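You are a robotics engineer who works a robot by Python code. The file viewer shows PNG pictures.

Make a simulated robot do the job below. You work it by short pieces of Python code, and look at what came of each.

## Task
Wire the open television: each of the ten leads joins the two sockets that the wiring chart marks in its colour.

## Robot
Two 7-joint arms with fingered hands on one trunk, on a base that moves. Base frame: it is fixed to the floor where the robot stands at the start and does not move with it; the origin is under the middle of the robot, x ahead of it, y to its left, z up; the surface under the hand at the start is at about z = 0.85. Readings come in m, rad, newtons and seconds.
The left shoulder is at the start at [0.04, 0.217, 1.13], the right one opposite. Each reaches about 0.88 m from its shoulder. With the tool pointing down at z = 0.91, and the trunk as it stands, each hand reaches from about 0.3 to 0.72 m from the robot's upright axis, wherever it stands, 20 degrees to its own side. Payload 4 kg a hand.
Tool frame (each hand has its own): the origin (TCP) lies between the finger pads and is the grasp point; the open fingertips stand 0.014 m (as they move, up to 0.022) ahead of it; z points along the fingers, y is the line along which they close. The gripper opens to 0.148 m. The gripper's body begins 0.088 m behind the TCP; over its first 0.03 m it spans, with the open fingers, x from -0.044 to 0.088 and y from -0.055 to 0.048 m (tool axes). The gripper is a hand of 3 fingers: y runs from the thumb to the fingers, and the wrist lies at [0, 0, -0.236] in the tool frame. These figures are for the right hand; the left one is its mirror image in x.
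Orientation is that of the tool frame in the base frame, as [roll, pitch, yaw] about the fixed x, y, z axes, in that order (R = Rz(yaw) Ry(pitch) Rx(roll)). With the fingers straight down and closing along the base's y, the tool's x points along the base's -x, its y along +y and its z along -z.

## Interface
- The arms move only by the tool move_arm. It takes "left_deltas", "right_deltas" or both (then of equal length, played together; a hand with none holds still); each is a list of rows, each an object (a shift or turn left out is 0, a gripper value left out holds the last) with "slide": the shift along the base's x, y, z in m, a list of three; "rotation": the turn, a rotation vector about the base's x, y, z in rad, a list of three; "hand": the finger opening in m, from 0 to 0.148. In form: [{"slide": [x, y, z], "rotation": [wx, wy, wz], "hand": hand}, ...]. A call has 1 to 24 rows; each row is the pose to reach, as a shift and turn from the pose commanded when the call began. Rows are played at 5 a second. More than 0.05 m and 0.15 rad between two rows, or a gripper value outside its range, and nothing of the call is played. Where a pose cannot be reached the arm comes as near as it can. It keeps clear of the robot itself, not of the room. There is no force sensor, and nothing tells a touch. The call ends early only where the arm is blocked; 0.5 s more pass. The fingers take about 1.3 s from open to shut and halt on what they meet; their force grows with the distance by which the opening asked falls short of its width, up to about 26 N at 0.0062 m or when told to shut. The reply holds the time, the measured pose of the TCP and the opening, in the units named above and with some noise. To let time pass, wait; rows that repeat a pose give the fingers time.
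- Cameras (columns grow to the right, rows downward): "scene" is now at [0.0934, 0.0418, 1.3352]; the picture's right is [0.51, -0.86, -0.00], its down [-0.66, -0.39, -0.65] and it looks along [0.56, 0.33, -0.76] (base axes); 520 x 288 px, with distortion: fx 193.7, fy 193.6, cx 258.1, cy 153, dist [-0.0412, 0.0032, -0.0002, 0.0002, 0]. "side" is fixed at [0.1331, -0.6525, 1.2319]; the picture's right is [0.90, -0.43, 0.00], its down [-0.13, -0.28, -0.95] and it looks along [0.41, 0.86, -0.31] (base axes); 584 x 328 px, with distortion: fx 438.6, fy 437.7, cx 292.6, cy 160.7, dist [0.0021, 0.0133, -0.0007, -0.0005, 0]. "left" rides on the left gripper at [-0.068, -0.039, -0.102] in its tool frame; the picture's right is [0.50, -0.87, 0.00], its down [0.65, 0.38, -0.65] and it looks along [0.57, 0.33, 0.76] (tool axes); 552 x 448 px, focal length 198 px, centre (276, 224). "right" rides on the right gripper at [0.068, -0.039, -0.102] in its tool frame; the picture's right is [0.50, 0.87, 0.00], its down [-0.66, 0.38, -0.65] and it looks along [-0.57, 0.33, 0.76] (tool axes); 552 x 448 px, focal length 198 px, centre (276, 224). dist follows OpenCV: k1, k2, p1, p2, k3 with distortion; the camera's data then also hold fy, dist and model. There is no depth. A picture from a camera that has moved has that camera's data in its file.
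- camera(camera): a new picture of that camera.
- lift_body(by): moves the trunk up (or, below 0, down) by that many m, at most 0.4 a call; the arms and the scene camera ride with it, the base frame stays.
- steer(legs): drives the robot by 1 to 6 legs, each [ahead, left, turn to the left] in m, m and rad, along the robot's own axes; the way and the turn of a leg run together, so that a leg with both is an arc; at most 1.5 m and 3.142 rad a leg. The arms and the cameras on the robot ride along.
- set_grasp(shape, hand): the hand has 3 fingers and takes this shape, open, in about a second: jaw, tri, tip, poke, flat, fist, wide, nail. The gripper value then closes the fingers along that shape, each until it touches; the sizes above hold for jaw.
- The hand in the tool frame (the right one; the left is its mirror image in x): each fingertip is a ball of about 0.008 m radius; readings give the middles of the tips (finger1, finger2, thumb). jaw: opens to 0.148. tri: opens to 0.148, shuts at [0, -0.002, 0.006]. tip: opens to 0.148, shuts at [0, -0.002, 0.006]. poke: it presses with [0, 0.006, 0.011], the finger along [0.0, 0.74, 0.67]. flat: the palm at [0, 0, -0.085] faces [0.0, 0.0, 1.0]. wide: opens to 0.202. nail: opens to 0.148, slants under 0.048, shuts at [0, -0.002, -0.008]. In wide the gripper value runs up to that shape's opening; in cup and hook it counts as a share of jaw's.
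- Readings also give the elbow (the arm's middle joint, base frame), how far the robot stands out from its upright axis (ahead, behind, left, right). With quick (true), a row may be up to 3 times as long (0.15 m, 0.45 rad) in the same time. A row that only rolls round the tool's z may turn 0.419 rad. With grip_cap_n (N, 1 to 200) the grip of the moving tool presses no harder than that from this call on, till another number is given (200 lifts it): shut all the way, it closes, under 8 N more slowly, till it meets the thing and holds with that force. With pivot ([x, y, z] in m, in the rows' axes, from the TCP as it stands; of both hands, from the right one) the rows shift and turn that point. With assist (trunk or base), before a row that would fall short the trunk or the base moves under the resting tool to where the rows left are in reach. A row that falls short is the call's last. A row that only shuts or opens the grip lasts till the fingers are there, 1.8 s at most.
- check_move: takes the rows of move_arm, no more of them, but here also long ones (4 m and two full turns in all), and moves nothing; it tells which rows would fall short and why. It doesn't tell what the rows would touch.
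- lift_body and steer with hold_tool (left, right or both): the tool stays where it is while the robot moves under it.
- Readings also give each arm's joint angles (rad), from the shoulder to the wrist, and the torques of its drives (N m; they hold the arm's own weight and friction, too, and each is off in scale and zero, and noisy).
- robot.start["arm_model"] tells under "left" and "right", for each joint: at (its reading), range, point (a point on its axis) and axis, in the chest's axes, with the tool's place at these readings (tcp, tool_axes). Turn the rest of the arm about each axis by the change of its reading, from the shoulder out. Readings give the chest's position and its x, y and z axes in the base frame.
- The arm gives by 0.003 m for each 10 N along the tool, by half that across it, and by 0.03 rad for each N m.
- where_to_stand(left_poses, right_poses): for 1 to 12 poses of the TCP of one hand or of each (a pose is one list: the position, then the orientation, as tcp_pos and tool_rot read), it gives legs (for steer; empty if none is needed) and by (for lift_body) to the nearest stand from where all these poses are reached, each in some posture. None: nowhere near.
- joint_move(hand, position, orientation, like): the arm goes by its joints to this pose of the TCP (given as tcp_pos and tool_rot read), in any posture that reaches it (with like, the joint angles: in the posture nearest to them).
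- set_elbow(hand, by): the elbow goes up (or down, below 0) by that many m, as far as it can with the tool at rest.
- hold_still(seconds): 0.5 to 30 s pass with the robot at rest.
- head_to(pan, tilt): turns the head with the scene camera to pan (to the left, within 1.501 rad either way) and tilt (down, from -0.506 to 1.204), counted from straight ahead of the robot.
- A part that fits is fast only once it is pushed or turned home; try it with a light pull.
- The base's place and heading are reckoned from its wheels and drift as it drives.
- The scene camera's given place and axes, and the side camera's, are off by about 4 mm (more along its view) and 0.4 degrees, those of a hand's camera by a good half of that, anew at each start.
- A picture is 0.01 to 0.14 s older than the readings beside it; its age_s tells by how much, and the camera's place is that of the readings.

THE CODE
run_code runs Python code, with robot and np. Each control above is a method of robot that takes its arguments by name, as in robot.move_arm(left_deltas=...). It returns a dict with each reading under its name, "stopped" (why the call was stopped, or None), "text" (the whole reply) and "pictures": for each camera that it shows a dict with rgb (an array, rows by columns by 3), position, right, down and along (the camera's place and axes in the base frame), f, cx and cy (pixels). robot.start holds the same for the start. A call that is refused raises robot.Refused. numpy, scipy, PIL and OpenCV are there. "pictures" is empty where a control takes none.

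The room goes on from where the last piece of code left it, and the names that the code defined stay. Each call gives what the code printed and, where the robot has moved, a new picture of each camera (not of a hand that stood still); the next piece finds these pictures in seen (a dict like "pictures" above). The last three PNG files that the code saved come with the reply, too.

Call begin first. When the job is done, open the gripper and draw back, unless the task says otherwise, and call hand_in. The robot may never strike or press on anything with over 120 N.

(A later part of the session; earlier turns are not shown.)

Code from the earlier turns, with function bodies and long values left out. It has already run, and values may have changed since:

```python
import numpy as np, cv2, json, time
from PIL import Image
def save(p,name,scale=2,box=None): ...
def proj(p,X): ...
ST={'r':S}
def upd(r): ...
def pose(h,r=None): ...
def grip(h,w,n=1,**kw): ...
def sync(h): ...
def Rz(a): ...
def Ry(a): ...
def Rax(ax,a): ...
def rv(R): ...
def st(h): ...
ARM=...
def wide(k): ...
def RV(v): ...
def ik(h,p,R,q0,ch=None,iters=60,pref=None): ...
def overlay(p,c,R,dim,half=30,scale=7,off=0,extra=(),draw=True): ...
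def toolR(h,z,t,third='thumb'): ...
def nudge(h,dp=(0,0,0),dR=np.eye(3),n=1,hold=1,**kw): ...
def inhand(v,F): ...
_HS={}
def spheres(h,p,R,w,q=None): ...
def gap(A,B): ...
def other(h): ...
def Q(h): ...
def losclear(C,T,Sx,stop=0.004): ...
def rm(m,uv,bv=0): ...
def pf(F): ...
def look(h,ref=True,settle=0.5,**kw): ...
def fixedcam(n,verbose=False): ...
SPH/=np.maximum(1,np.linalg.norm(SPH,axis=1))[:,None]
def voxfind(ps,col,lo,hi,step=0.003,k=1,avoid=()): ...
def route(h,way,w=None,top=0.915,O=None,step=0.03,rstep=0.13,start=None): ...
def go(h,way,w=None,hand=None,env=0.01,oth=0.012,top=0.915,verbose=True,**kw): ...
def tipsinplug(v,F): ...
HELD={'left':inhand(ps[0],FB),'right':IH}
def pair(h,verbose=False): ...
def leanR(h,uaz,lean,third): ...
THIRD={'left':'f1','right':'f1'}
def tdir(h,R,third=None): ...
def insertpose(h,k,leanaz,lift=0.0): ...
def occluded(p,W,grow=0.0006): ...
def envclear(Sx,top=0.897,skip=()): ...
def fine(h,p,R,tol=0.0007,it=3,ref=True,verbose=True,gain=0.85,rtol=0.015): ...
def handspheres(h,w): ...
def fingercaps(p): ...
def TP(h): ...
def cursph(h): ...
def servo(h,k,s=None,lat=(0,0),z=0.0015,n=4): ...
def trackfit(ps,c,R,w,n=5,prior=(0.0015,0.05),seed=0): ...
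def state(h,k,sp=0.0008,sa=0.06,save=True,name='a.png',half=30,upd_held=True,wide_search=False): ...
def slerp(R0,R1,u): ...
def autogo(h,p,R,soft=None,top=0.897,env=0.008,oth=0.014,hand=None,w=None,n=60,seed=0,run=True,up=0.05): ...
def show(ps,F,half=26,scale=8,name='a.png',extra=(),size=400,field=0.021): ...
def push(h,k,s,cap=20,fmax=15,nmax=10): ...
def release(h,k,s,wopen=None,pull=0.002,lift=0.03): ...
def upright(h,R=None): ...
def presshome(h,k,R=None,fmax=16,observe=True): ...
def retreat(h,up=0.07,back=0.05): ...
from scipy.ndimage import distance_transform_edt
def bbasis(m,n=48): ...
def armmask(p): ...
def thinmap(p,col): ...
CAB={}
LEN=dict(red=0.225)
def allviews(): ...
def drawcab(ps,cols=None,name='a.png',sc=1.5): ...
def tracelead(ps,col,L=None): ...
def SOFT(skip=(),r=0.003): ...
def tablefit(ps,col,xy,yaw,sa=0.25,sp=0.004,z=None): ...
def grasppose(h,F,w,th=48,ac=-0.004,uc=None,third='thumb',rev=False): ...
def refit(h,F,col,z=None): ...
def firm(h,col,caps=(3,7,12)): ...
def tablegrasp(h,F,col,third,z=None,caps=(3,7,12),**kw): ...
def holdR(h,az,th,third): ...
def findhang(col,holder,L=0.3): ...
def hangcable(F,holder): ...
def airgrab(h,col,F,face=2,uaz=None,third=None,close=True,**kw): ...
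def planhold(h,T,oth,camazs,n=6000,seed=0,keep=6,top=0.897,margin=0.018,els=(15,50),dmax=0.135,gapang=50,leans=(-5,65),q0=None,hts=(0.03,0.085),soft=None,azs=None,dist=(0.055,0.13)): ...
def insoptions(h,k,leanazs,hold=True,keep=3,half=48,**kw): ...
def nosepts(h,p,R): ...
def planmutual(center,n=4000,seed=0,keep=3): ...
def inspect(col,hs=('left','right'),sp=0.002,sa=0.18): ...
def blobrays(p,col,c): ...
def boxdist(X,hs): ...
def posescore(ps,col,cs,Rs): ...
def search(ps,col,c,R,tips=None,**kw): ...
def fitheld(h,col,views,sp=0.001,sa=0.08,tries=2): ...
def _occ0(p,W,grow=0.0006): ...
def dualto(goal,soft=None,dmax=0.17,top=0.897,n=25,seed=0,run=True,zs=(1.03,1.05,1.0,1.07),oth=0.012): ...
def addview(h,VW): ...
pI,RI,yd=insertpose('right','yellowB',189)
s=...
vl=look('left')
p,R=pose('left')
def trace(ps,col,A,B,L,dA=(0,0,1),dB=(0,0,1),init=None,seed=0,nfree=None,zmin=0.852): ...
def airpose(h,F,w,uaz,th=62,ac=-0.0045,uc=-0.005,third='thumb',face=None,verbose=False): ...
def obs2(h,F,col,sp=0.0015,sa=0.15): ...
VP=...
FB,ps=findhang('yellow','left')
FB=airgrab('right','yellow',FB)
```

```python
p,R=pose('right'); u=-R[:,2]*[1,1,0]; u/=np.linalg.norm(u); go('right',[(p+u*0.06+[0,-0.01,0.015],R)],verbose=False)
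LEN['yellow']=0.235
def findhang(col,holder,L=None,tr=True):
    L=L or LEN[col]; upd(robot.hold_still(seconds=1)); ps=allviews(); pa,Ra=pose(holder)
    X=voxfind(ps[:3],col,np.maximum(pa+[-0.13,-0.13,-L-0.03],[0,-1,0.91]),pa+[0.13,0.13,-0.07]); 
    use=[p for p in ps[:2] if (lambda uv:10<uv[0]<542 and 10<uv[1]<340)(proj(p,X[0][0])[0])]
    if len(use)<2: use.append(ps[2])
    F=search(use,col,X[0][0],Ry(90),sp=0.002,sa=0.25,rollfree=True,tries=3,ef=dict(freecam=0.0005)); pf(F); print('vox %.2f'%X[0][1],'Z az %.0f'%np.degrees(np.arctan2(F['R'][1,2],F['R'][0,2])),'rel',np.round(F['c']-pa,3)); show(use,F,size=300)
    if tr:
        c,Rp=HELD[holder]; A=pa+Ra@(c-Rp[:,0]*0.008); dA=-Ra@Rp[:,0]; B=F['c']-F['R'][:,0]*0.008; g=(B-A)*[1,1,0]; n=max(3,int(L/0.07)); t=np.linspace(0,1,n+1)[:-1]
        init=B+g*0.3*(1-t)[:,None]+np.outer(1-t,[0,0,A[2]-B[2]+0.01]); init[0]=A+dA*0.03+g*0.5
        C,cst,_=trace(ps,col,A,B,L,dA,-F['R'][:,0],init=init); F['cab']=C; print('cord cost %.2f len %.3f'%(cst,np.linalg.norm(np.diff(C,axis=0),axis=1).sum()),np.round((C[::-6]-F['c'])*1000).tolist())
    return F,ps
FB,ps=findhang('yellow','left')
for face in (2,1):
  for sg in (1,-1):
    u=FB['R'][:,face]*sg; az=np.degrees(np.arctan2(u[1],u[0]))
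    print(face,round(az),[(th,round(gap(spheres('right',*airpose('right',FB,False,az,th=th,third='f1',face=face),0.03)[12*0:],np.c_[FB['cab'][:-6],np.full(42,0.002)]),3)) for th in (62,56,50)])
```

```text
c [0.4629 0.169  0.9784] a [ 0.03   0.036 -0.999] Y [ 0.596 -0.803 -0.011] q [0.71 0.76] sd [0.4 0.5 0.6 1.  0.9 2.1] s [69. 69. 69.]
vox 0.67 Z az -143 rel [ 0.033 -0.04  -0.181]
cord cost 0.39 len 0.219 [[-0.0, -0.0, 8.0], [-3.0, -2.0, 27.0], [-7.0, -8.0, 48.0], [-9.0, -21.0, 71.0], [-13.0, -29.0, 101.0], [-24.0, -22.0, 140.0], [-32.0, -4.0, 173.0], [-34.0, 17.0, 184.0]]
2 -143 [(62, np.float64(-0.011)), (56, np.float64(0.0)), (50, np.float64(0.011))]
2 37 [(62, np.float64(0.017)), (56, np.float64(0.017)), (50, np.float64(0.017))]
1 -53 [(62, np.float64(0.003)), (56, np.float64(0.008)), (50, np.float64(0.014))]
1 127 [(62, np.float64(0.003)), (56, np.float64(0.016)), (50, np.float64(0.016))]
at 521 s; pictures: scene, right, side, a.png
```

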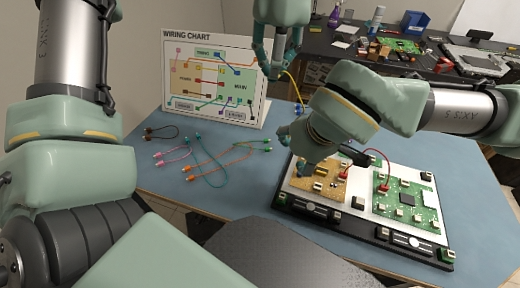

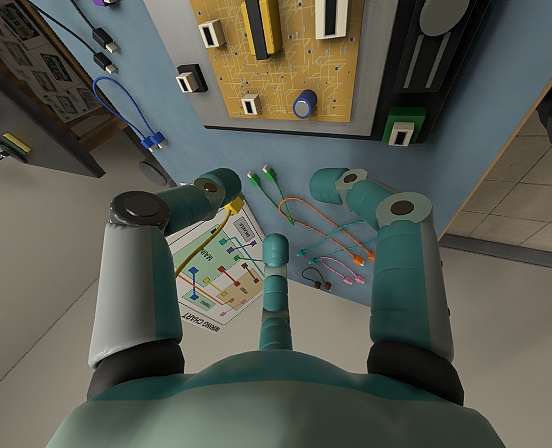

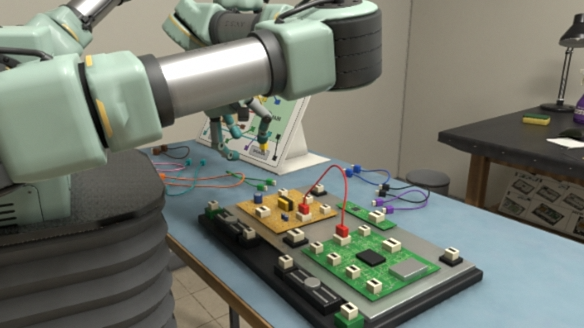

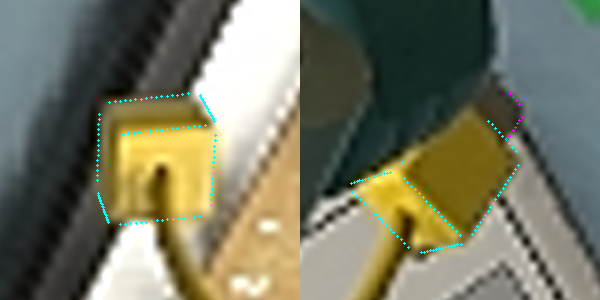

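```python
def airgrab(h,col,F,face=2,uaz=None,third=None,caps=(3,7,13),ths=(62,58,54),minc=0.001,uc=-0.005):
    w=wide(col); opts=[]; soft=SOFT(); O=cursph(other(h)); cab=np.c_[F['cab'][:-6],np.full(42,0.002)]; H=([0,0.010 if w else 0.007,0.006])[face]
    for sgn in (1,-1):
        u=F['R'][:,face]*sgn; az=np.degrees(np.arctan2(u[1],u[0]))
        if uaz is not None and np.cos(np.radians(az-uaz))<0: continue
        for th3 in ([third] if third else ['thumb','f1']):
            for th in ths:
                kw=dict(th=th,uc=uc,ac=float(np.clip(0.0055-(H+0.0067-uc)/np.tan(np.radians(th)),-0.0058,-0.0043)))
                pg,Rg=airpose(h,F,w,az,third=th3,face=face,**kw); gc=gap(spheres(h,pg,Rg,0.03),cab)
                if gc>0.004: break
            ud=u*[1,1,0]; ud/=np.linalg.norm(ud); pre=pg+ud*0.06+[0,0,0.015]
            r=route(h,[(pre,Rg),(pg,Rg)],0.045,top=0.897)
            if not r['ok']: continue
            Sx=spheres(h,pg,Rg,0.045,r['q']); g=gap(Sx,O); e=envclear(Sx).min(); gs=gap(Sx,soft) if soft is not None else 1
            print('  opt',round(az),th3,'th',th,'cord %.3f oth %.3f env %.3f soft %.3f lim %.2f n %d'%(gc,g,e,gs,r['lim'],len(r['ps'])))
            if g>0.012 and e>0.01 and r['lim']>0.12 and gc>minc: opts.append((min(r['lim'],0.6)+5*min(g,0.04)+10*min(gs,0.01)-0.008*len(r['ps'])+0.02*th,az,th3,pre,pg,Rg,kw))
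    if not opts: raise RuntimeError('no grab option')
    _,az,third,pre,pg,Rg,kw=max(opts,key=lambda o:o[0]); THIRD[h]=third; print('chosen',round(az),third,kw)
    sf=np.vstack([cab+[0,0,0,0.004],[np.r_[F['c'],0.015]]]+([soft] if soft is not None else []))
    autogo(h,pre,Rg,soft=sf,hand=0.05); go(h,[(pg-Rg[:,2]*0.006+(pre-pg)*0.15,Rg)],top=0.897,oth=0.008,verbose=False,step=0.012)
    ST['grab']=(h,col,az,third,face,kw,caps); return grabloop(F)
def grabloop(F):
    h,col,az,third,face,kw,caps=ST['grab']; w=wide(col); wopen=(0.036 if w and face==2 else 0.03)
    for i in range(5):
        v,o,pt,Rt=pair(h); ps=[v]+([o] if (lambda uv:10<uv[0]<542 and 10<uv[1]<340)(proj(o,F['c'])[0]) else [])
        c=voxfind(ps,col,F['c']-0.02,F['c']+0.02,step=0.002)[0][0] if len(ps)>1 and i==0 and col not in('teal','black','green') else F['c']
        F=search(ps,col,c,F['R'],sp=0.003 if i==0 else 0.0015,sa=0.12,rollfree=(i==0),tries=2 if i==0 else 1,ef=dict(freecam=0.0005)); ST['F']=F
        pg,Rg=airpose(h,F,w,az,third=third,face=face,**kw); e=pg-pt; er=np.degrees(rv(Rg@Rt.T)); print('   q',np.round(F['q'],2),'err',np.round(e*1000,1),np.round(er,1))
        if F['q'][0]<0.5: show(ps,F); raise RuntimeError('poor fit')
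        if np.linalg.norm(er)>35: show(ps,F); raise RuntimeError('plug has turned')
        if np.linalg.norm(e)<0.0012 and np.linalg.norm(er)<3.5 and ST['r'][h+'_width']<wopen+0.004: break
        fine(h,pg,Rg,it=2,tol=0.0006,verbose=False)
        if ST['r'][h+'_width']>wopen+0.004: grip(h,wopen)
    else: show(ps,F); raise RuntimeError('not settled')
    ims=[overlay(v,F['c'],F['R'],F['dim'],28,5)]
    firm(h,col,caps); F,ps=obs2(h,F,col); ims+=[overlay(p,F['c'],F['R'],F['dim'],28,5,oo) for p,oo in zip(ps,F['offs'])]
    Image.fromarray(np.hstack(ims)).save('a.png'); return F
p,R=pose('right'); go('right',[(p+[-0.0,-0.05,0.02],R)],verbose=False)
p,R=pose('left'); go('left',[(p+[-0.01,0,0],Rz(40)@R)],verbose=False,rstep=0.08)
FB,ps=findhang('yellow','left'); FB=airgrab('right','yellow',FB)
```

```text
c [0.4733 0.1959 0.9784] a [ 0.021  0.021 -1.   ] Y [ 0.536 -0.844 -0.006] q [0.87 0.75] sd [0.4 0.5 0.6 1.  1.  1.6] s [73. 74. 74.]
vox 0.78 Z az -148 rel [ 0.054 -0.012 -0.182]
cord cost 0.35 len 0.219 [[-0.0, -0.0, 8.0], [-1.0, -4.0, 26.0], [0.0, -12.0, 47.0], [7.0, -23.0, 72.0], [8.0, -32.0, 102.0], [-4.0, -34.0, 137.0], [-22.0, -26.0, 167.0], [-39.0, -9.0, 182.0]]
  opt -148 thumb th 62 cord 0.005 oth -0.018 env 0.067 soft 0.170 lim 0.19 n 36
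  opt -148 f1 th 62 cord 0.005 oth -0.018 env 0.067 soft 0.126 lim 0.29 n 7
Traceback (most recent call last):
  File "code85", line 41, in <module>
    FB,ps=findhang('yellow','left'); FB=airgrab('right','yellow',FB)
                                        ~~~~~~~^^^^^^^^^^^^^^^^^^^^^
  File "code85", line 18, in airgrab
    if not opts: raise RuntimeError('no grab option')
                 ^^^^^^^^^^^^^^^^^^^^^^^^^^^^^^^^^^^^
RuntimeError: no grab option
at 527 s; pictures: scene, right, left, side, a.png
```

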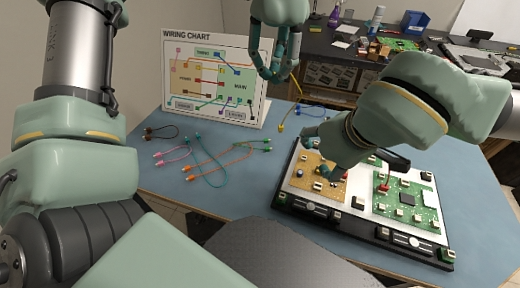

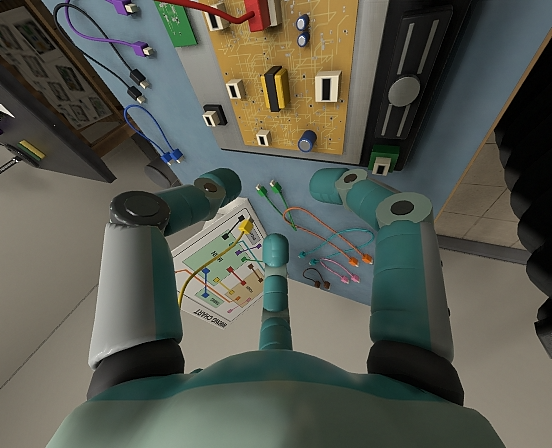

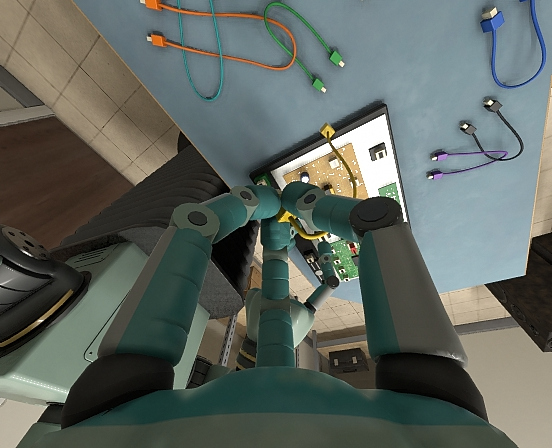

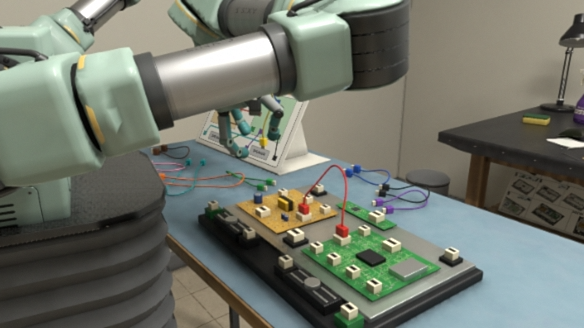

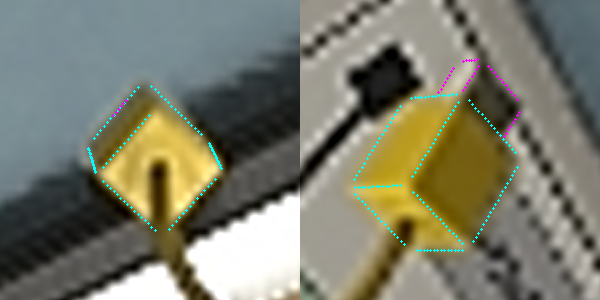

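```python
try: FB=airgrab('right','yellow',FB,face=1)
except RuntimeError as e:
    print(e)
    if str(e)=='no grab option':
        p,R=pose('left'); go('left',[(p+[0.01,0,0],Rz(-50)@R)],verbose=False,rstep=0.08)
        FB,ps=findhang('yellow','left'); FB=airgrab('right','yellow',FB,face=1)
```

```text
opt -58 thumb th 54 cord -0.005 oth 0.080 env 0.061 soft 0.093 lim 0.32 n 11
  opt -58 f1 th 54 cord -0.005 oth 0.080 env 0.061 soft 0.111 lim 0.35 n 16
no grab option
c [0.4561 0.1623 0.9783] a [ 0.029  0.044 -0.999] Y [ 0.514 -0.858 -0.023] q [0.75 0.79] sd [0.4 0.5 0.6 1.3 0.9 1.7] s [95. 95. 94.]
vox 0.87 Z az -149 rel [ 0.027 -0.045 -0.182]
cord cost 0.35 len 0.222 [[-0.0, -0.0, 8.0], [-2.0, -1.0, 27.0], [-7.0, -7.0, 46.0], [-13.0, -21.0, 67.0], [-21.0, -30.0, 97.0], [-31.0, -20.0, 137.0], [-37.0, 1.0, 170.0], [-33.0, 23.0, 183.0]]
  opt -59 thumb th 54 cord 0.007 oth 0.081 env 0.058 soft 0.081 lim 0.45 n 11
  opt -59 f1 th 54 cord 0.007 oth 0.081 env 0.058 soft 0.098 lim 0.49 n 16
chosen -59 f1 {'th': 54, 'uc': -0.005, 'ac': -0.0058}
autogo right try 0 env 0.071 oth 0.039 [ 1.56  0.18 -1.39  1.32 -1.59  1.6  -0.44] 13
   q [0.71 0.69] err [-6.5 10.1 -6.8] [-1.1  3.1  2.2]
   q [0.71 0.5 ] err [-1.6 -1.   1.1] [  3.  -26.    4.8]
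   q [0.83 0.5 ] err [-9.3 -3.5 -5.8] [  2.    3.2 -16.2]
   q [0.77 0.76] err [-5.5  1.4 -2.8] [  1.6   0.9 -13.5]
   q [0.79 0.89] err [-4.5  4.1 -2.2] [ 1.1  0.5 -9.6]
Traceback (most recent call last):
  File "code86", line 7, in <module>
    FB,ps=findhang('yellow','left'); FB=airgrab('right','yellow',FB,face=1)
                                        ~~~~~~~^^^^^^^^^^^^^^^^^^^^^^^^^^^^
  File "code85", line 22, in airgrab
    ST['grab']=(h,col,az,third,face,kw,caps); return grabloop(F)
                                                     ~~~~~~~~^^^
  File "code85", line 35, in grabloop
    else: show(ps,F); raise RuntimeError('not settled')
                      ^^^^^^^^^^^^^^^^^^^^^^^^^^^^^^^^^
RuntimeError: not settled
at 555 s; pictures: scene, right, left, side, a.png
```

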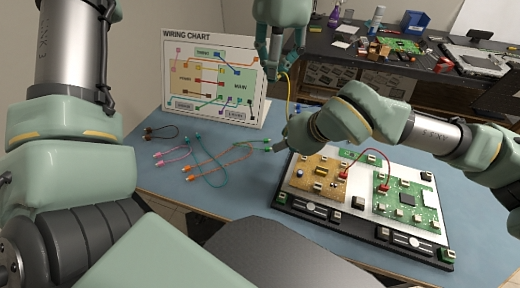

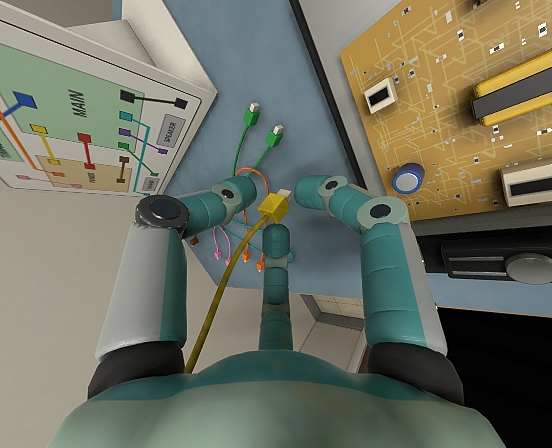

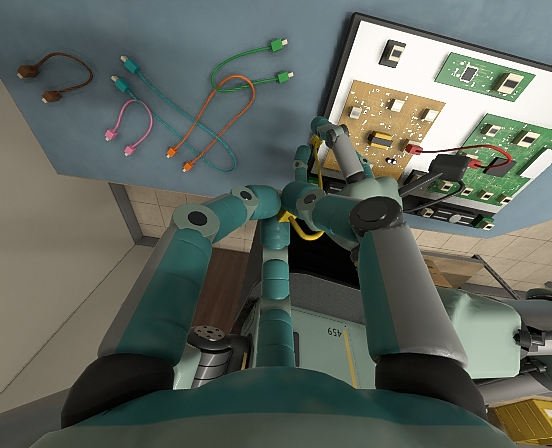

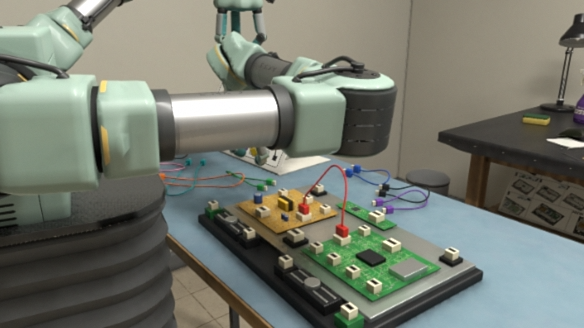

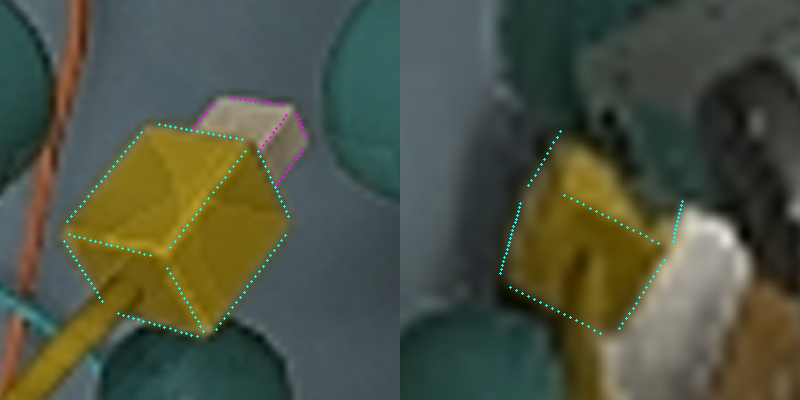

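```python
pf(ST['F']); st('right')
grip('right',0.05); p,R=pose('right'); u=-R[:,2]*[1,1,0]; u/=np.linalg.norm(u); print(u, tdir('right',R))
t=tdir('right',R)*[1,1,0]; t/=np.linalg.norm(t)
go('right',[(p+t*0.04+[0,0,0.0],R),(p+t*0.07+[0,-0.02,0.03],R)],verbose=False,step=0.015)
FB,ps=findhang('yellow','left')
```

```text
c [0.4394 0.1636 0.9692] a [ 0.341 -0.086 -0.936] Y [ 0.048  0.996 -0.074] q [0.79 0.89] sd [0.4 0.4 0.6 0.8 0.6 0.9] s [167.]
right tcp [0.4371 0.1594 0.9752] z [ 0.2974  0.5126 -0.8055] y [-0.7361 -0.4141 -0.5353] w 0.0289 q [1.539, 0.134, -1.447, 1.979, -2.454, 1.489, 0.857] err [1.8099 0.1477 0.3823]
[-0.5001 -0.866   0.    ] [ 0.1602 -0.8581 -0.4878]
c [0.448  0.1619 0.9747] a [ 0.312  0.097 -0.945] Y [ 0.431 -0.901  0.049] q [0.72 0.82] sd [0.4 0.5 0.6 1.1 0.8 1.3] s [80. 81. 81.]
vox 0.71 Z az -153 rel [ 0.018 -0.046 -0.184]
cord cost 0.35 len 0.216 [[-2.0, -1.0, 8.0], [-6.0, -4.0, 28.0], [-8.0, -12.0, 51.0], [-14.0, -21.0, 72.0], [-20.0, -24.0, 100.0], [-26.0, -15.0, 137.0], [-28.0, 3.0, 171.0], [-24.0, 24.0, 185.0]]
at 559 s; pictures: scene, right, side, a.png
```

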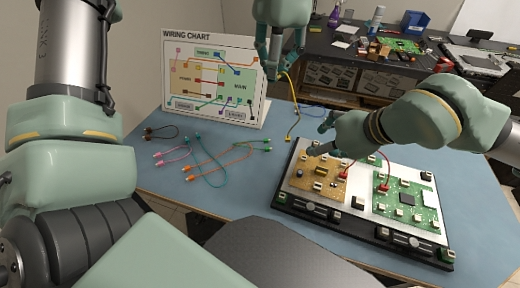

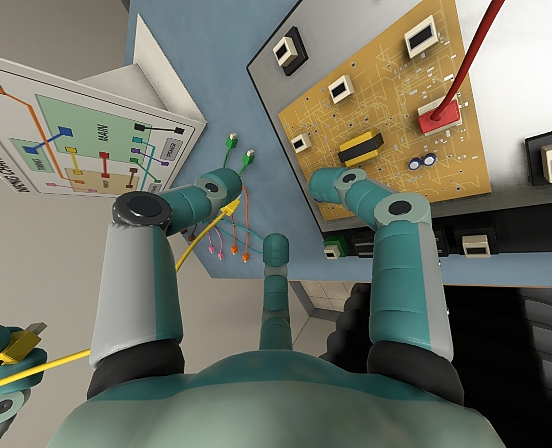

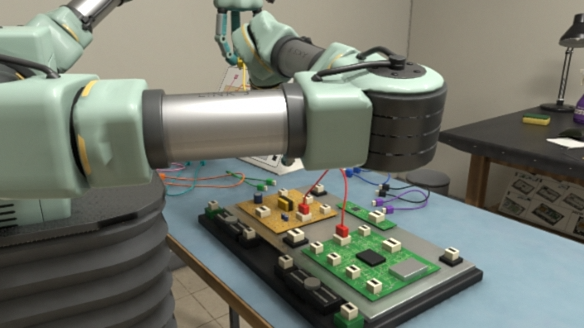

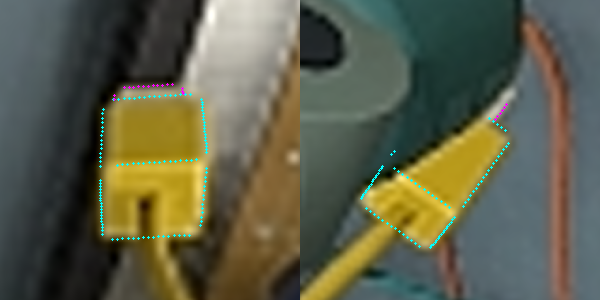

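```python
def grabloop(F):
    h,col,az,third,face,kw,caps=ST['grab']; w=wide(col); grip(h,0.05 if w and face==2 else 0.044,grip_cap_n=3); last=None
    for i in range(5):
        v,o,pt,Rt=pair(h); ps=[v]+([o] if (lambda uv:10<uv[0]<542 and 10<uv[1]<340)(proj(o,F['c'])[0]) else [])
        c=voxfind(ps,col,F['c']-0.02,F['c']+0.02,step=0.002)[0][0] if len(ps)>1 and i==0 and col not in('teal','black','green') else F['c']; c0=F['c']
        F=search(ps,col,c,F['R'],sp=0.003 if i==0 else 0.0015,sa=0.12,rollfree=(i==0),tries=2,ef=dict(freecam=0.0005)); ST['F']=F
        pg,Rg=airpose(h,F,w,az,third=third,face=face,**kw); e=pg-pt; er=np.degrees(rv(Rg@Rt.T)); print('   q',np.round(F['q'],2),'plug moved',np.round((F['c']-c0)*1000,1),'err',np.round(e*1000,1),np.round(er,1))
        if F['q'][0]<0.5: show(ps,F); raise RuntimeError('poor fit')
        if np.linalg.norm(er)>(25 if i==0 else 14): show(ps,F); raise RuntimeError('plug has turned')
        if i>0 and np.linalg.norm(F['c']-c0)>0.005: show(ps,F); raise RuntimeError('plug is pushed')
        if np.linalg.norm(e)<0.0013 and np.linalg.norm(er)<4: break
        sync(h); nudge(h,e,RV(np.radians(er)),n=max(2,int(np.linalg.norm(e)/0.003)),hold=2)
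    else: show(ps,F); raise RuntimeError('not settled')
    ims=[overlay(v,F['c'],F['R'],F['dim'],28,5)]
    firm(h,col,caps); F,ps=obs2(h,F,col); ims+=[overlay(p,F['c'],F['R'],F['dim'],28,5,oo) for p,oo in zip(ps,F['offs'])]
    Image.fromarray(np.hstack(ims)).save('a.png'); return F
def graboptions(h,col,F,faces=(1,2),ths=(62,58,54),uc=-0.005,minc=0.002):
    w=wide(col); opts=[]; soft=SOFT(); O=cursph(other(h)); cab=np.c_[F['cab'][:-6],np.full(42,0.002)]
    for face in faces:
      H=([0,0.010 if w else 0.007,0.006])[face]; ucf=uc-(H-0.006)*0.8 if not w else (uc if face==2 else -0.005)
      for sgn in (1,-1):
        u=F['R'][:,face]*sgn; az=np.degrees(np.arctan2(u[1],u[0]))
        if (u[1] if h=='right' else -u[1])>0.55: continue
        for th3 in ['thumb','f1']:
            for th in ths:
                kw=dict(th=th,uc=ucf,ac=float(np.clip(0.0055-(H+0.0067-ucf)/np.tan(np.radians(th)),-0.0058,-0.0043)))
                pg,Rg=airpose(h,F,w,az,third=th3,face=face,**kw); gc=min(gap(spheres(h,pg,Rg,ww),cab) for ww in (0.044,0.018))
                if gc>0.005: break
            ud=u*[1,1,0]; ud/=np.linalg.norm(ud); pre=pg+ud*0.06+[0,0,0.015]
            r=route(h,[(pre,Rg),(pg,Rg)],0.045,top=0.897)
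            if not r['ok']: continue
            Sx=spheres(h,pg,Rg,0.045,r['q']); g=gap(Sx,O); e=envclear(Sx).min(); gs=gap(Sx,soft) if soft is not None else 1
            print('  opt face',face,round(az),th3,'th',th,'cord %.3f oth %.3f env %.3f soft %.3f lim %.2f n %d'%(gc,g,e,gs,r['lim'],len(r['ps'])))
            if g>0.012 and e>0.01 and r['lim']>0.12 and gc>minc: opts.append((min(r['lim'],0.6)+5*min(g,0.04)+10*min(gs,0.01)+30*min(gc,0.008)-0.008*len(r['ps'])+0.03*th,az,th3,pre,pg,Rg,kw,face))
    return opts
def airgrab(h,col,F,faces=(1,2),caps=(3,7,13),**kw):
    opts=graboptions(h,col,F,faces,**kw); soft=SOFT(); cab=np.c_[F['cab'][:-6],np.full(42,0.002)]
    if not opts: raise RuntimeError('no grab option')
    _,az,third,pre,pg,Rg,kw,face=max(opts,key=lambda o:o[0]); THIRD[h]=third; print('chosen face',face,round(az),third,kw)
    sf=np.vstack([cab+[0,0,0,0.004],[np.r_[F['c'],0.015]]]+([soft] if soft is not None else []))
    autogo(h,pre,Rg,soft=sf,hand=0.05); go(h,[(pg+(pre-pg)*0.15,Rg)],top=0.897,oth=0.008,verbose=False,step=0.012)
    ST['grab']=(h,col,az,third,face,kw,caps); return grabloop(F)
FB=airgrab('right','yellow',FB)
```

```text
opt face 1 -64 thumb th 54 cord 0.006 oth 0.080 env 0.057 soft 0.091 lim 0.51 n 17
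  opt face 1 -64 f1 th 54 cord 0.006 oth 0.080 env 0.057 soft 0.097 lim 0.59 n 7
  opt face 2 -153 thumb th 62 cord 0.013 oth 0.079 env 0.049 soft 0.138 lim 0.08 n 28
  opt face 2 -153 f1 th 62 cord 0.013 oth 0.079 env 0.049 soft 0.125 lim 0.04 n 12
chosen face 1 -64 f1 {'th': 54, 'uc': -0.0058000000000000005, 'ac': -0.0058}
autogo right try 0 env 0.068 oth 0.047 [ 1.52  0.32 -1.36  1.74 -1.86  1.33 -0.06] 4
   q [0.79 0.51] plug moved [-0.4  0.2 -1.1] err [-5.7  8.  -3.5] [-4.1 -1.3  0.7]
   q [0.86 0.63] plug moved [ 0.4  2.8 -2.5] err [-0.1  3.  -2.8] [  2.1  -1.8 -14.7]
Traceback (most recent call last):
  File "code88", line 44, in <module>
    FB=airgrab('right','yellow',FB)
  File "code88", line 43, in airgrab
    ST['grab']=(h,col,az,third,face,kw,caps); return grabloop(F)
                                                     ~~~~~~~~^^^
  File "code88", line 10, in grabloop
    if np.linalg.norm(er)>(25 if i==0 else 14): show(ps,F); raise RuntimeError('plug has turned')
                                                            ^^^^^^^^^^^^^^^^^^^^^^^^^^^^^^^^^^^^^
RuntimeError: plug has turned
at 565 s; pictures: scene, right, side, a.png
```

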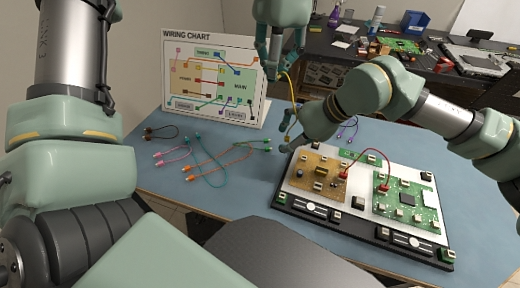

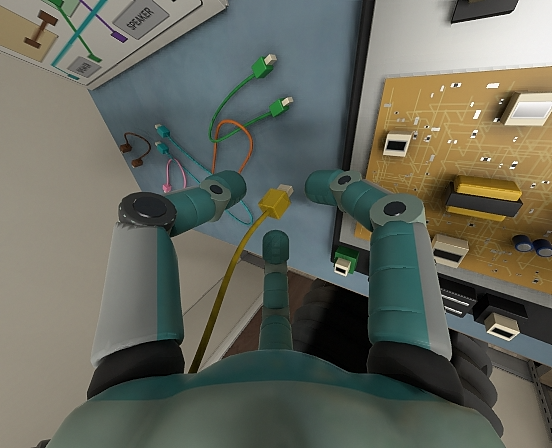

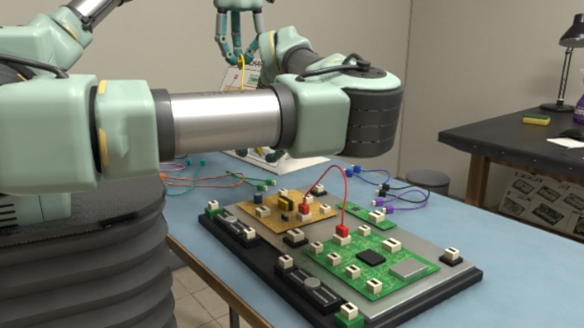

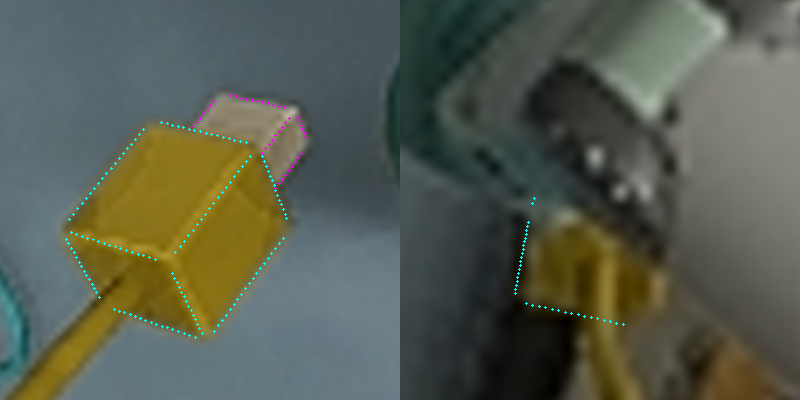

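```python
_hs0=globals().get('_hs0',handspheres); _HS.clear(); _HS2={}
PALM=np.array([[x,y,-0.093,0.008] for x,y in [(i*0.036,j) for i in(-1,1) for j in np.linspace(-0.04,0.04,7)]+[(i,j*0.04) for j in(-1,1) for i in np.linspace(-0.024,0.024,5)]])
def handspheres(h,w):
    H=_hs0(h,w)
    if id(H) not in _HS2: _HS2[id(H)]=np.vstack([H,PALM])
    return _HS2[id(H)]
p,R=pose('right'); t=tdir('right',R)*[1,1,0]; t/=np.linalg.norm(t)
go('right',[(p+t*0.05,R)],verbose=False,step=0.015); autogo('right',*VP['right'],soft=SOFT())
def grabopts(h,col,F,O,faces=(1,2),ths=(60,57,54),uc=-0.0048,ikcheck=True,verbose=True):
    w=wide(col); opts=[]; soft=SOFT(); cab=np.c_[F['cab'][:-6],np.full(42,0.002)]
    for face in faces:
      H=([0,0.010 if w else 0.007,0.006])[face]; ucf=uc-0.0005*(face==1 and not w)
      for sgn in (1,-1):
        u=F['R'][:,face]*sgn; az=np.degrees(np.arctan2(u[1],u[0]))
        if (u[1] if h=='right' else -u[1])>0.5: continue
        for th3 in ['thumb','f1']:
            for th in ths:
                kw=dict(th=th,uc=ucf,ac=float(np.clip(0.0055-(H+0.0067-ucf)/np.tan(np.radians(th)),-0.0058,-0.0043)))
                pg,Rg=airpose(h,F,w,az,third=th3,face=face,**kw); gc=min(gap(spheres(h,pg,Rg,ww),cab) for ww in (0.044,0.018))
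                if gc>0.008: break
            if gc<0: continue
            ud=u*[1,1,0]; ud/=np.linalg.norm(ud); pre=pg+ud*0.06+[0,0,0.015]; a=ARM[h]
            for q7 in (0,2,-2):
                qq=Q(h); qq[6]=q7; q,e=ik(h,pg,Rg,qq,iters=40)
                if e<1e-3: break
            if e>1e-3: continue
            lim=np.minimum(q-a['lo'],a['hi']-q).min(); Sx=spheres(h,pg,Rg,0.045,q); g=gap(Sx,O); e=envclear(Sx).min(); gs=gap(Sx,soft) if soft is not None else 1
            if verbose: print('  opt face',face,round(az),th3,'th',th,'cord %.3f oth %.3f env %.3f soft %.3f lim %.2f'%(gc,g,e,gs,lim))
            if g>0.012 and e>0.01 and lim>0.12: opts.append((min(lim,0.5)+8*min(g,0.035)+10*min(gs,0.01)+50*min(gc,0.012)-0.03*abs(q[6]-Q(h)[6])+0.03*th,az,th3,pre,pg,Rg,kw,face,gc))
    return opts
def prepare(h,col,F,faces=(1,2),spot=None,psis=range(-100,101,20)):
    o=other(h); p0,R0=pose(o); best=None; spot=np.array([0.45,0.15,0.975]) if spot is None else np.array(spot); q=Q(o)
    for psi in psis:
        Rr=Rz(psi); p=spot+Rr@(p0-F['c']); R=Rr@R0; qq=q.copy(); qq[6]=np.clip(qq[6]+np.radians(psi)*(1 if o=='left' else -1),-2.9,2.9); qo,e=ik(o,p,R,qq,iters=40)
        if e>1e-3 or abs(qo[6])>2.85: continue
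        O=spheres(o,p,R,TP(o),qo)
        if envclear(O).min()<0.02: continue
        F2=dict(c=spot,R=F['R'],cab=spot+(F['cab']-F['c'])@Rr.T); op=grabopts(h,col,F2,O,faces,verbose=False)
        if op:
            b=max(op,key=lambda x:x[0]); sc=b[0]-0.0015*abs(psi)
            if best is None or sc>best[0]: best=(sc,psi,p,R,b)
    if best is None: raise RuntimeError('prepare: nothing')
    sc,psi,p,R,b=best; print('prepare psi',psi,'face',b[7],round(b[1]),b[2],b[6],'cord %.3f'%b[8])
    if psi or np.linalg.norm(p-p0)>0.03:
        go(o,[(p,R)],verbose=False,rstep=0.08,step=0.015); F,ps=findhang(col,o)
    return F
def airgrab(h,col,F,faces=(1,2),caps=(3,7,13),**kw):
    opts=grabopts(h,col,F,cursph(other(h)),faces,**kw); soft=SOFT(); cab=np.c_[F['cab'][:-6],np.full(42,0.002)]
    if not opts: raise RuntimeError('no grab option')
    _,az,third,pre,pg,Rg,kw,face,gc=max(opts,key=lambda o:o[0]); THIRD[h]=third; print('chosen face',face,round(az),third,kw)
    sf=np.vstack([cab+[0,0,0,0.004],[np.r_[F['c'],0.015]]]+([soft] if soft is not None else []))
    autogo(h,pre,Rg,soft=sf,hand=0.05); go(h,[(pg+(pre-pg)*0.15,Rg)],top=0.897,oth=0.008,verbose=False,step=0.012)
    ST['grab']=(h,col,az,third,face,kw,caps); return grabloop(F)
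FB,ps=findhang('yellow','left'); t0=time.time(); FB=prepare('right','yellow',FB); print(time.time()-t0); FB=airgrab('right','yellow',FB)
```

```text
autogo right try 0 env 0.063 oth 0.064 [ 1.61  0.38 -1.31  1.91 -1.84  1.54  0.49] 4
c [0.4505 0.1627 0.9755] a [ 0.352  0.04  -0.935] Y [ 0.407 -0.906  0.114] q [0.63 0.96] sd [0.4 0.5 0.6 1.1 0.7 1. ] s [144. 144. 145.]
vox 0.82 Z az -153 rel [ 0.02  -0.044 -0.184]
cord cost 0.34 len 0.216 [[-3.0, -0.0, 7.0], [-7.0, -2.0, 30.0], [-9.0, -8.0, 53.0], [-12.0, -18.0, 72.0], [-17.0, -22.0, 99.0], [-24.0, -12.0, 142.0], [-28.0, 6.0, 178.0], [-26.0, 23.0, 188.0]]
prepare psi -60 face 1 -66 thumb {'th': 60, 'uc': -0.005299999999999999, 'ac': -0.0054696551146028935} cord 0.009
c [0.4507 0.1619 0.976 ] a [ 0.348  0.049 -0.936] Y [ 0.408 -0.907  0.104] q [0.66 0.92] sd [0.4 0.5 0.7 0.9 0.6 1. ] s [147. 148. 148.]
vox 0.83 Z az -154 rel [-0.027 -0.03  -0.183]
cord cost 0.34 len 0.220 [[-3.0, -0.0, 7.0], [-7.0, -2.0, 25.0], [-12.0, -6.0, 44.0], [-25.0, -14.0, 66.0], [-32.0, -15.0, 98.0], [-25.0, -2.0, 140.0], [-10.0, 15.0, 174.0], [6.0, 24.0, 186.0]]
15.44988203048706
  opt face 1 -66 thumb th 54 cord 0.005 oth 0.059 env 0.060 soft 0.097 lim 0.52
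  opt face 1 -66 f1 th 54 cord 0.003 oth 0.059 env 0.060 soft 0.096 lim 0.57
  opt face 2 -154 thumb th 57 cord 0.010 oth 0.106 env 0.048 soft 0.141 lim 0.10
  opt face 2 -154 f1 th 54 cord 0.009 oth 0.100 env 0.046 soft 0.123 lim 0.10
chosen face 1 -66 thumb {'th': 54, 'uc': -0.005299999999999999, 'ac': -0.0058}
autogo right try 0 env 0.072 oth 0.033 [ 1.41  0.27 -1.19  1.76 -2.1   1.57  2.  ] 13
   q [0.8 0. ] plug moved [ 0.6  3.7 -1.8] err [-2.9 11.7 -2.9] [-1.4  0.  -0.7]
   q [0.74 0.28] plug moved [ 0.1 -1.6  0.3] err [-0.3 -2.5  0.6] [ 0.7  0.1 -0.7]
   q [0.84 0.  ] plug moved [ 0.3  1.8 -0.5] err [-0.   1.5 -0. ] [-0.9 -0.1  0.3]
   q [0.84 0.35] plug moved [-0.3 -1.3  0.3] err [-0.3 -1.3 -0.4] [0.2 0.1 0.2]
   q [0.79 0.33] plug moved [0.2 0.3 0.1] err [-0.2  0.4  0.4] [0.1 0.2 0.1]
   cap 3 w 0.008 r [12.4 11.4 11.4] z [5.7 5.8 6. ]
   cap 7 w 0.008 r [12.1  9.2 10.8] z [5.7 4.7 6.4]
   cap 13 w 0.0088 r [11.4  9.1 12.3] z [6.7 5.4 4.8]
c [0.4505 0.1617 0.9806] a [ 0.221  0.031 -0.975] Y [ 0.671 -0.731  0.129] q [0.47 0.  ] sd [0.7 1.4 0.7 1.3 0.7 1.5] s [36. 45.]
   w 0.009 tips [[3.6, -11.2, 8.0], [2.1, -3.9, -9.3], [11.6, 8.4, 1.9]] r [13.1  9.1 12.3] theta 58
at 591 s; pictures: scene, right, left, side, a.png
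```

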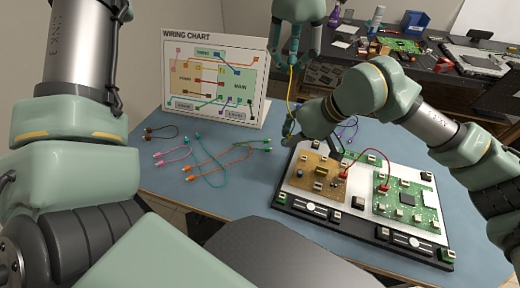

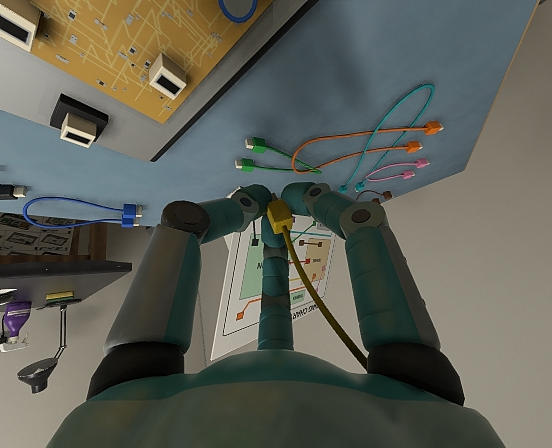

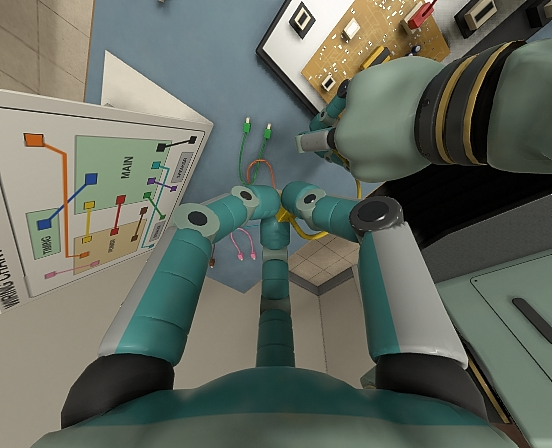

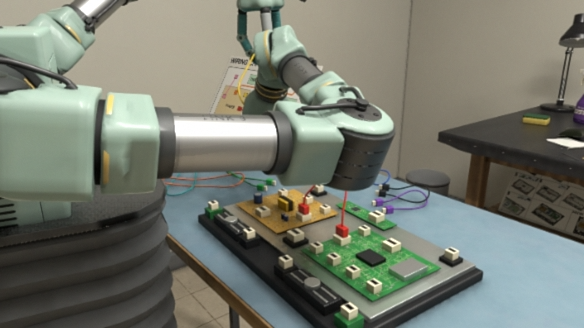

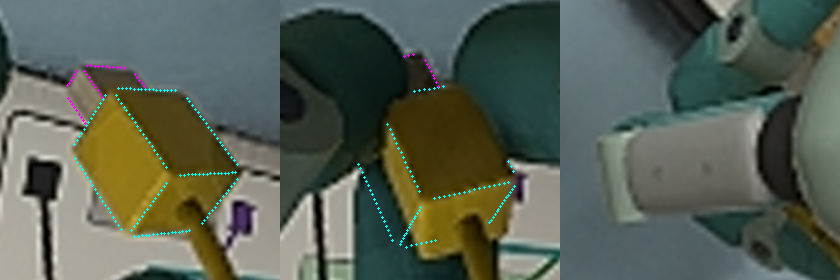

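```python
grip('right',0.05,grip_cap_n=3); HELD['right']=None
p,R=pose('right'); t=tdir('right',R)*[1,1,0]; t/=np.linalg.norm(t)
go('right',[(p+t*0.06+[0,0,0.01],R)],verbose=False,step=0.012)
def bodyocc(p):
    L=[]
    for h in ('left','right'):
        if p.get('h')==h: continue
        Sx=cursph(h)[36:]; L+=[(s[:3],s[:3],s[3]*1.05) for s in Sx]
    p['bocc']=L; return p
def visible(p,c):
    uv=proj(p,c)[0]; H,W=p['rgb'].shape[:2]
    if not(12<uv[0]<W-12 and 12<uv[1]<(335 if 'h' in p else H-12)): return False
    if occluded(p,c+SPH*0.009).mean()>0.55: return False
    if p.get('bocc') and losclear(p['position'],c,np.array([np.r_[a,r] for a,b,r in p['bocc']]),0.02)<0.006: return False
    return True
def grabloop(F,prev=()):
    h,col,az,third,face,kw,caps=ST['grab']; w=wide(col); grip(h,0.05 if w and face==2 else 0.044,grip_cap_n=3); prev=list(prev)
    for i in range(5):
        v,o,pt,Rt=pair(h); c0=F['c']; now=[v]+[p for p in (bodyocc(o),bodyocc(fixedcam('side'))) if visible(p,c0)]
        F1=search([v],col,c0,F['R'],sp=0.0025 if i==0 else 0.0012,sa=0.1,tries=2)
        d=F1['c']-v['position']; d/=np.linalg.norm(d); mv_=F1['c']-c0; lat=mv_-d*(mv_@d); rot=np.degrees(np.linalg.norm(rv(F1['R']@F['R'].T)))
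        if np.linalg.norm(lat)>0.0012 or rot>7: prev=[]
        ps=now+prev
        if len(ps)>1: F=search(ps,col,c0+lat,F1['R'],sp=0.001,sa=0.05,tries=1,ef=dict(freecam=0.0004))
        else: F=dict(F1,c=c0+lat)
        ST['F']=F; pg,Rg=airpose(h,F,w,az,third=third,face=face,**kw); e=pg-pt; er=np.degrees(rv(Rg@Rt.T))
        print('   views',len(now),len(prev),'q',np.round(F['q'],2),'lat %.1f rot %.0f'%(np.linalg.norm(lat)*1000,rot),'1view depth %.1f'%((F1['c']-F['c'])@d*1000),'moved',np.round((F['c']-c0)*1000,1),'err',np.round(e*1000,1),np.round(er,1))
        if F1['q'][0]<0.5: show([v],F1); raise RuntimeError('poor fit')
        if np.linalg.norm(er)>(25 if i==0 else 14): show(ps,F); raise RuntimeError('plug has turned')
        if i>0 and np.linalg.norm(F['c']-c0)>0.005: show(ps,F); raise RuntimeError('plug is pushed')
        if np.linalg.norm(e)<0.0012 and np.linalg.norm(er)<4: break
        if not prev: prev=[v] if i==0 and np.linalg.norm(e)>0.008 else []
        sync(h); nudge(h,e,RV(np.radians(er)),n=max(2,int(np.linalg.norm(e)/0.003)),hold=2)
    else: show(ps,F); raise RuntimeError('not settled')
    ims=[overlay(v,F['c'],F['R'],F['dim'],28,5)]
    firm(h,col,caps); F,ps=obs2(h,F,col); ims+=[overlay(p,F['c'],F['R'],F['dim'],28,5,oo) for p,oo in zip(ps,F['offs'])]
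    Image.fromarray(np.hstack(ims)).save('a.png'); return F
def obs2(h,F,col,sp=0.0015,sa=0.15):
    v,o,pt,Rt=pair(h); ps=[v]+[p for p in (bodyocc(o),bodyocc(fixedcam('side'))) if visible(p,F['c']+F['R'][:,0]*0.008)]; R=Rax(np.cross(F['R'][:,0],Rt[:,2]),10)@F['R']
    F=search(ps,col,F['c'],R,tips=pt+v['tips']@Rt.T,sp=sp,sa=sa,tries=2,ef=dict(freecam=0.0005,prior=(0.001,0.08))); pf(F); IH=inhand(v,F); HELD[h]=IH
    print('   w',ST['r'][h+'_width'],'tips',tipsinplug(v,F),'r',np.round(np.hypot(*v['tips'][:,:2].T)*1000,1),'theta %.0f'%np.degrees(np.arcsin(IH[1][2,0]))); return F,ps
def gripkw(H,th): return dict(th=th,ac=-0.005,uc=float(np.clip(-(np.tan(np.radians(th))*0.0098-H-0.0067),-0.0035,0.0005)))
def grabopts(h,col,F,O,faces=(1,2),ths=(62,60,57,54),verbose=True):
    w=wide(col); opts=[]; soft=SOFT(); cab=np.c_[F['cab'][:-6],np.full(42,0.002)]
    for face in faces:
      H=([0,0.010 if w else 0.007,0.006])[face]
      for sgn in (1,-1):
        u=F['R'][:,face]*sgn; az=np.degrees(np.arctan2(u[1],u[0]))
        if (u[1] if h=='right' else -u[1])>0.5: continue
        for th3 in ['thumb','f1']:
            for th in ths:
                kw=gripkw(H,th); pg,Rg=airpose(h,F,w,az,third=th3,face=face,**kw); gc=min(gap(spheres(h,pg,Rg,ww),cab) for ww in (0.044,0.018))
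                if gc>0.005: break
            if gc<0: continue
            ud=u*[1,1,0]; ud/=np.linalg.norm(ud); pre=pg+ud*0.06+[0,0,0.015]; a=ARM[h]
            for q7 in (0,2,-2):
                qq=Q(h); qq[6]=q7; q,e=ik(h,pg,Rg,qq,iters=30)
                if e<1e-3: break
            if e>1e-3: continue
            lim=np.minimum(q-a['lo'],a['hi']-q).min(); Sx=spheres(h,pg,Rg,0.045,q); g=gap(Sx,O); e=envclear(Sx).min(); gs=gap(Sx,soft) if soft is not None else 1
            if verbose: print('  opt face',face,round(az),th3,'th',th,'cord %.3f oth %.3f env %.3f soft %.3f lim %.2f'%(gc,g,e,gs,lim))
            if g>0.012 and e>0.01 and lim>0.12: opts.append((min(lim,0.4)+8*min(g,0.03)+10*min(gs,0.01)+40*min(gc,0.01)-0.03*abs(q[6]-Q(h)[6])+0.07*th,az,th3,pre,pg,Rg,kw,face,gc))
    return opts
def airgrab(h,col,F,faces=(1,2),caps=(3,6,10),**kw):
    opts=grabopts(h,col,F,cursph(other(h)),faces,**kw); soft=SOFT(); cab=np.c_[F['cab'][:-6],np.full(42,0.002)]
    if not opts: raise RuntimeError('no grab option')
    _,az,third,pre,pg,Rg,kw,face,gc=max(opts,key=lambda o:o[0]); THIRD[h]=third; print('chosen face',face,round(az),third,kw)
    sf=np.vstack([cab+[0,0,0,0.004],[np.r_[F['c'],0.015]]]+([soft] if soft is not None else []))
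    autogo(h,pre,Rg,soft=sf,hand=0.05); go(h,[(pg+(pre-pg)*0.6+[0,0,0.015],Rg)],top=0.897,oth=0.008,verbose=False,step=0.012)
    v,o,pt,Rt=pair(h); prev=[p for p in (v,bodyocc(o),bodyocc(fixedcam('side'))) if visible(p,F['c'])]
    if len(prev)>1:
        F2=search(prev,col,F['c'],F['R'],sp=0.002,sa=0.1,rollfree=True,tries=2,ef=dict(freecam=0.0004)); print('   pre',len(prev),np.round(F2['q'],2),np.round((F2['c']-F['c'])*1000,1))
        if abs(F2['R'][:,1]@F['R'][:,1])<0.8: show(prev,F2); raise RuntimeError('roll differs')
        F=F2; pg,Rg=airpose(h,F,wide(col),az,third=third,face=face,**kw)
    go(h,[(pg+(pre-pg)*0.15,Rg)],top=0.897,oth=0.008,verbose=False,step=0.012)
    ST['grab']=(h,col,az,third,face,kw,caps); return grabloop(F,prev)
autogo('right',*VP['right'],soft=SOFT())
FB,ps=findhang('yellow','left'); FB=prepare('right','yellow',FB,psis=range(-60,101,20)); FB=airgrab('right','yellow',FB)
```

```text
autogo right try 0 env 0.070 oth 0.065 [ 1.63  0.38 -1.33  1.91 -1.82  1.53  0.49] 13
c [0.4483 0.1544 0.9751] a [ 0.223 -0.232 -0.947] Y [ 0.606  0.794 -0.051] q [0.8  0.71] sd [0.4 0.5 0.7 0.9 0.6 1. ] s [163. 163. 162.]
vox 0.92 Z az -36 rel [-0.029 -0.037 -0.184]
cord cost 0.34 len 0.219 [[-2.0, 2.0, 8.0], [-9.0, 3.0, 37.0], [-20.0, 2.0, 71.0], [-32.0, 5.0, 92.0], [-35.0, 11.0, 114.0], [-24.0, 18.0, 148.0], [-6.0, 25.0, 178.0], [9.0, 31.0, 187.0]]
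prepare psi -60 face 1 -127 f1 {'th': 62, 'ac': -0.005, 'uc': -0.0035} cord 0.013
c [0.4474 0.1515 0.9751] a [-0.139 -0.305 -0.942] Y [ 0.988 -0.114 -0.108] q [0.6  0.73] sd [0.4 0.6 0.8 1.1 0.6 0.9] s [156. 156. 156.]
vox 0.93 Z az -94 rel [-0.049  0.011 -0.184]
cord cost 0.34 len 0.219 [[1.0, 2.0, 8.0], [-1.0, 8.0, 35.0], [-6.0, 17.0, 67.0], [-10.0, 29.0, 88.0], [-7.0, 36.0, 111.0], [7.0, 31.0, 145.0], [23.0, 19.0, 176.0], [34.0, 5.0, 186.0]]
  opt face 2 -94 thumb th 57 cord 0.012 oth -0.025 env 0.063 soft 0.106 lim 0.36
  opt face 2 -94 f1 th 57 cord 0.012 oth -0.025 env 0.063 soft 0.106 lim 0.40
Traceback (most recent call last):
  File "code90", line 79, in <module>
    FB,ps=findhang('yellow','left'); FB=prepare('right','yellow',FB,psis=range(-60,101,20)); FB=airgrab('right','yellow',FB)
                                                                                                ~~~~~~~^^^^^^^^^^^^^^^^^^^^^
  File "code90", line 67, in airgrab
    if not opts: raise RuntimeError('no grab option')
                 ^^^^^^^^^^^^^^^^^^^^^^^^^^^^^^^^^^^^
RuntimeError: no grab option
at 604 s; pictures: scene, right, left, side, a.png
```

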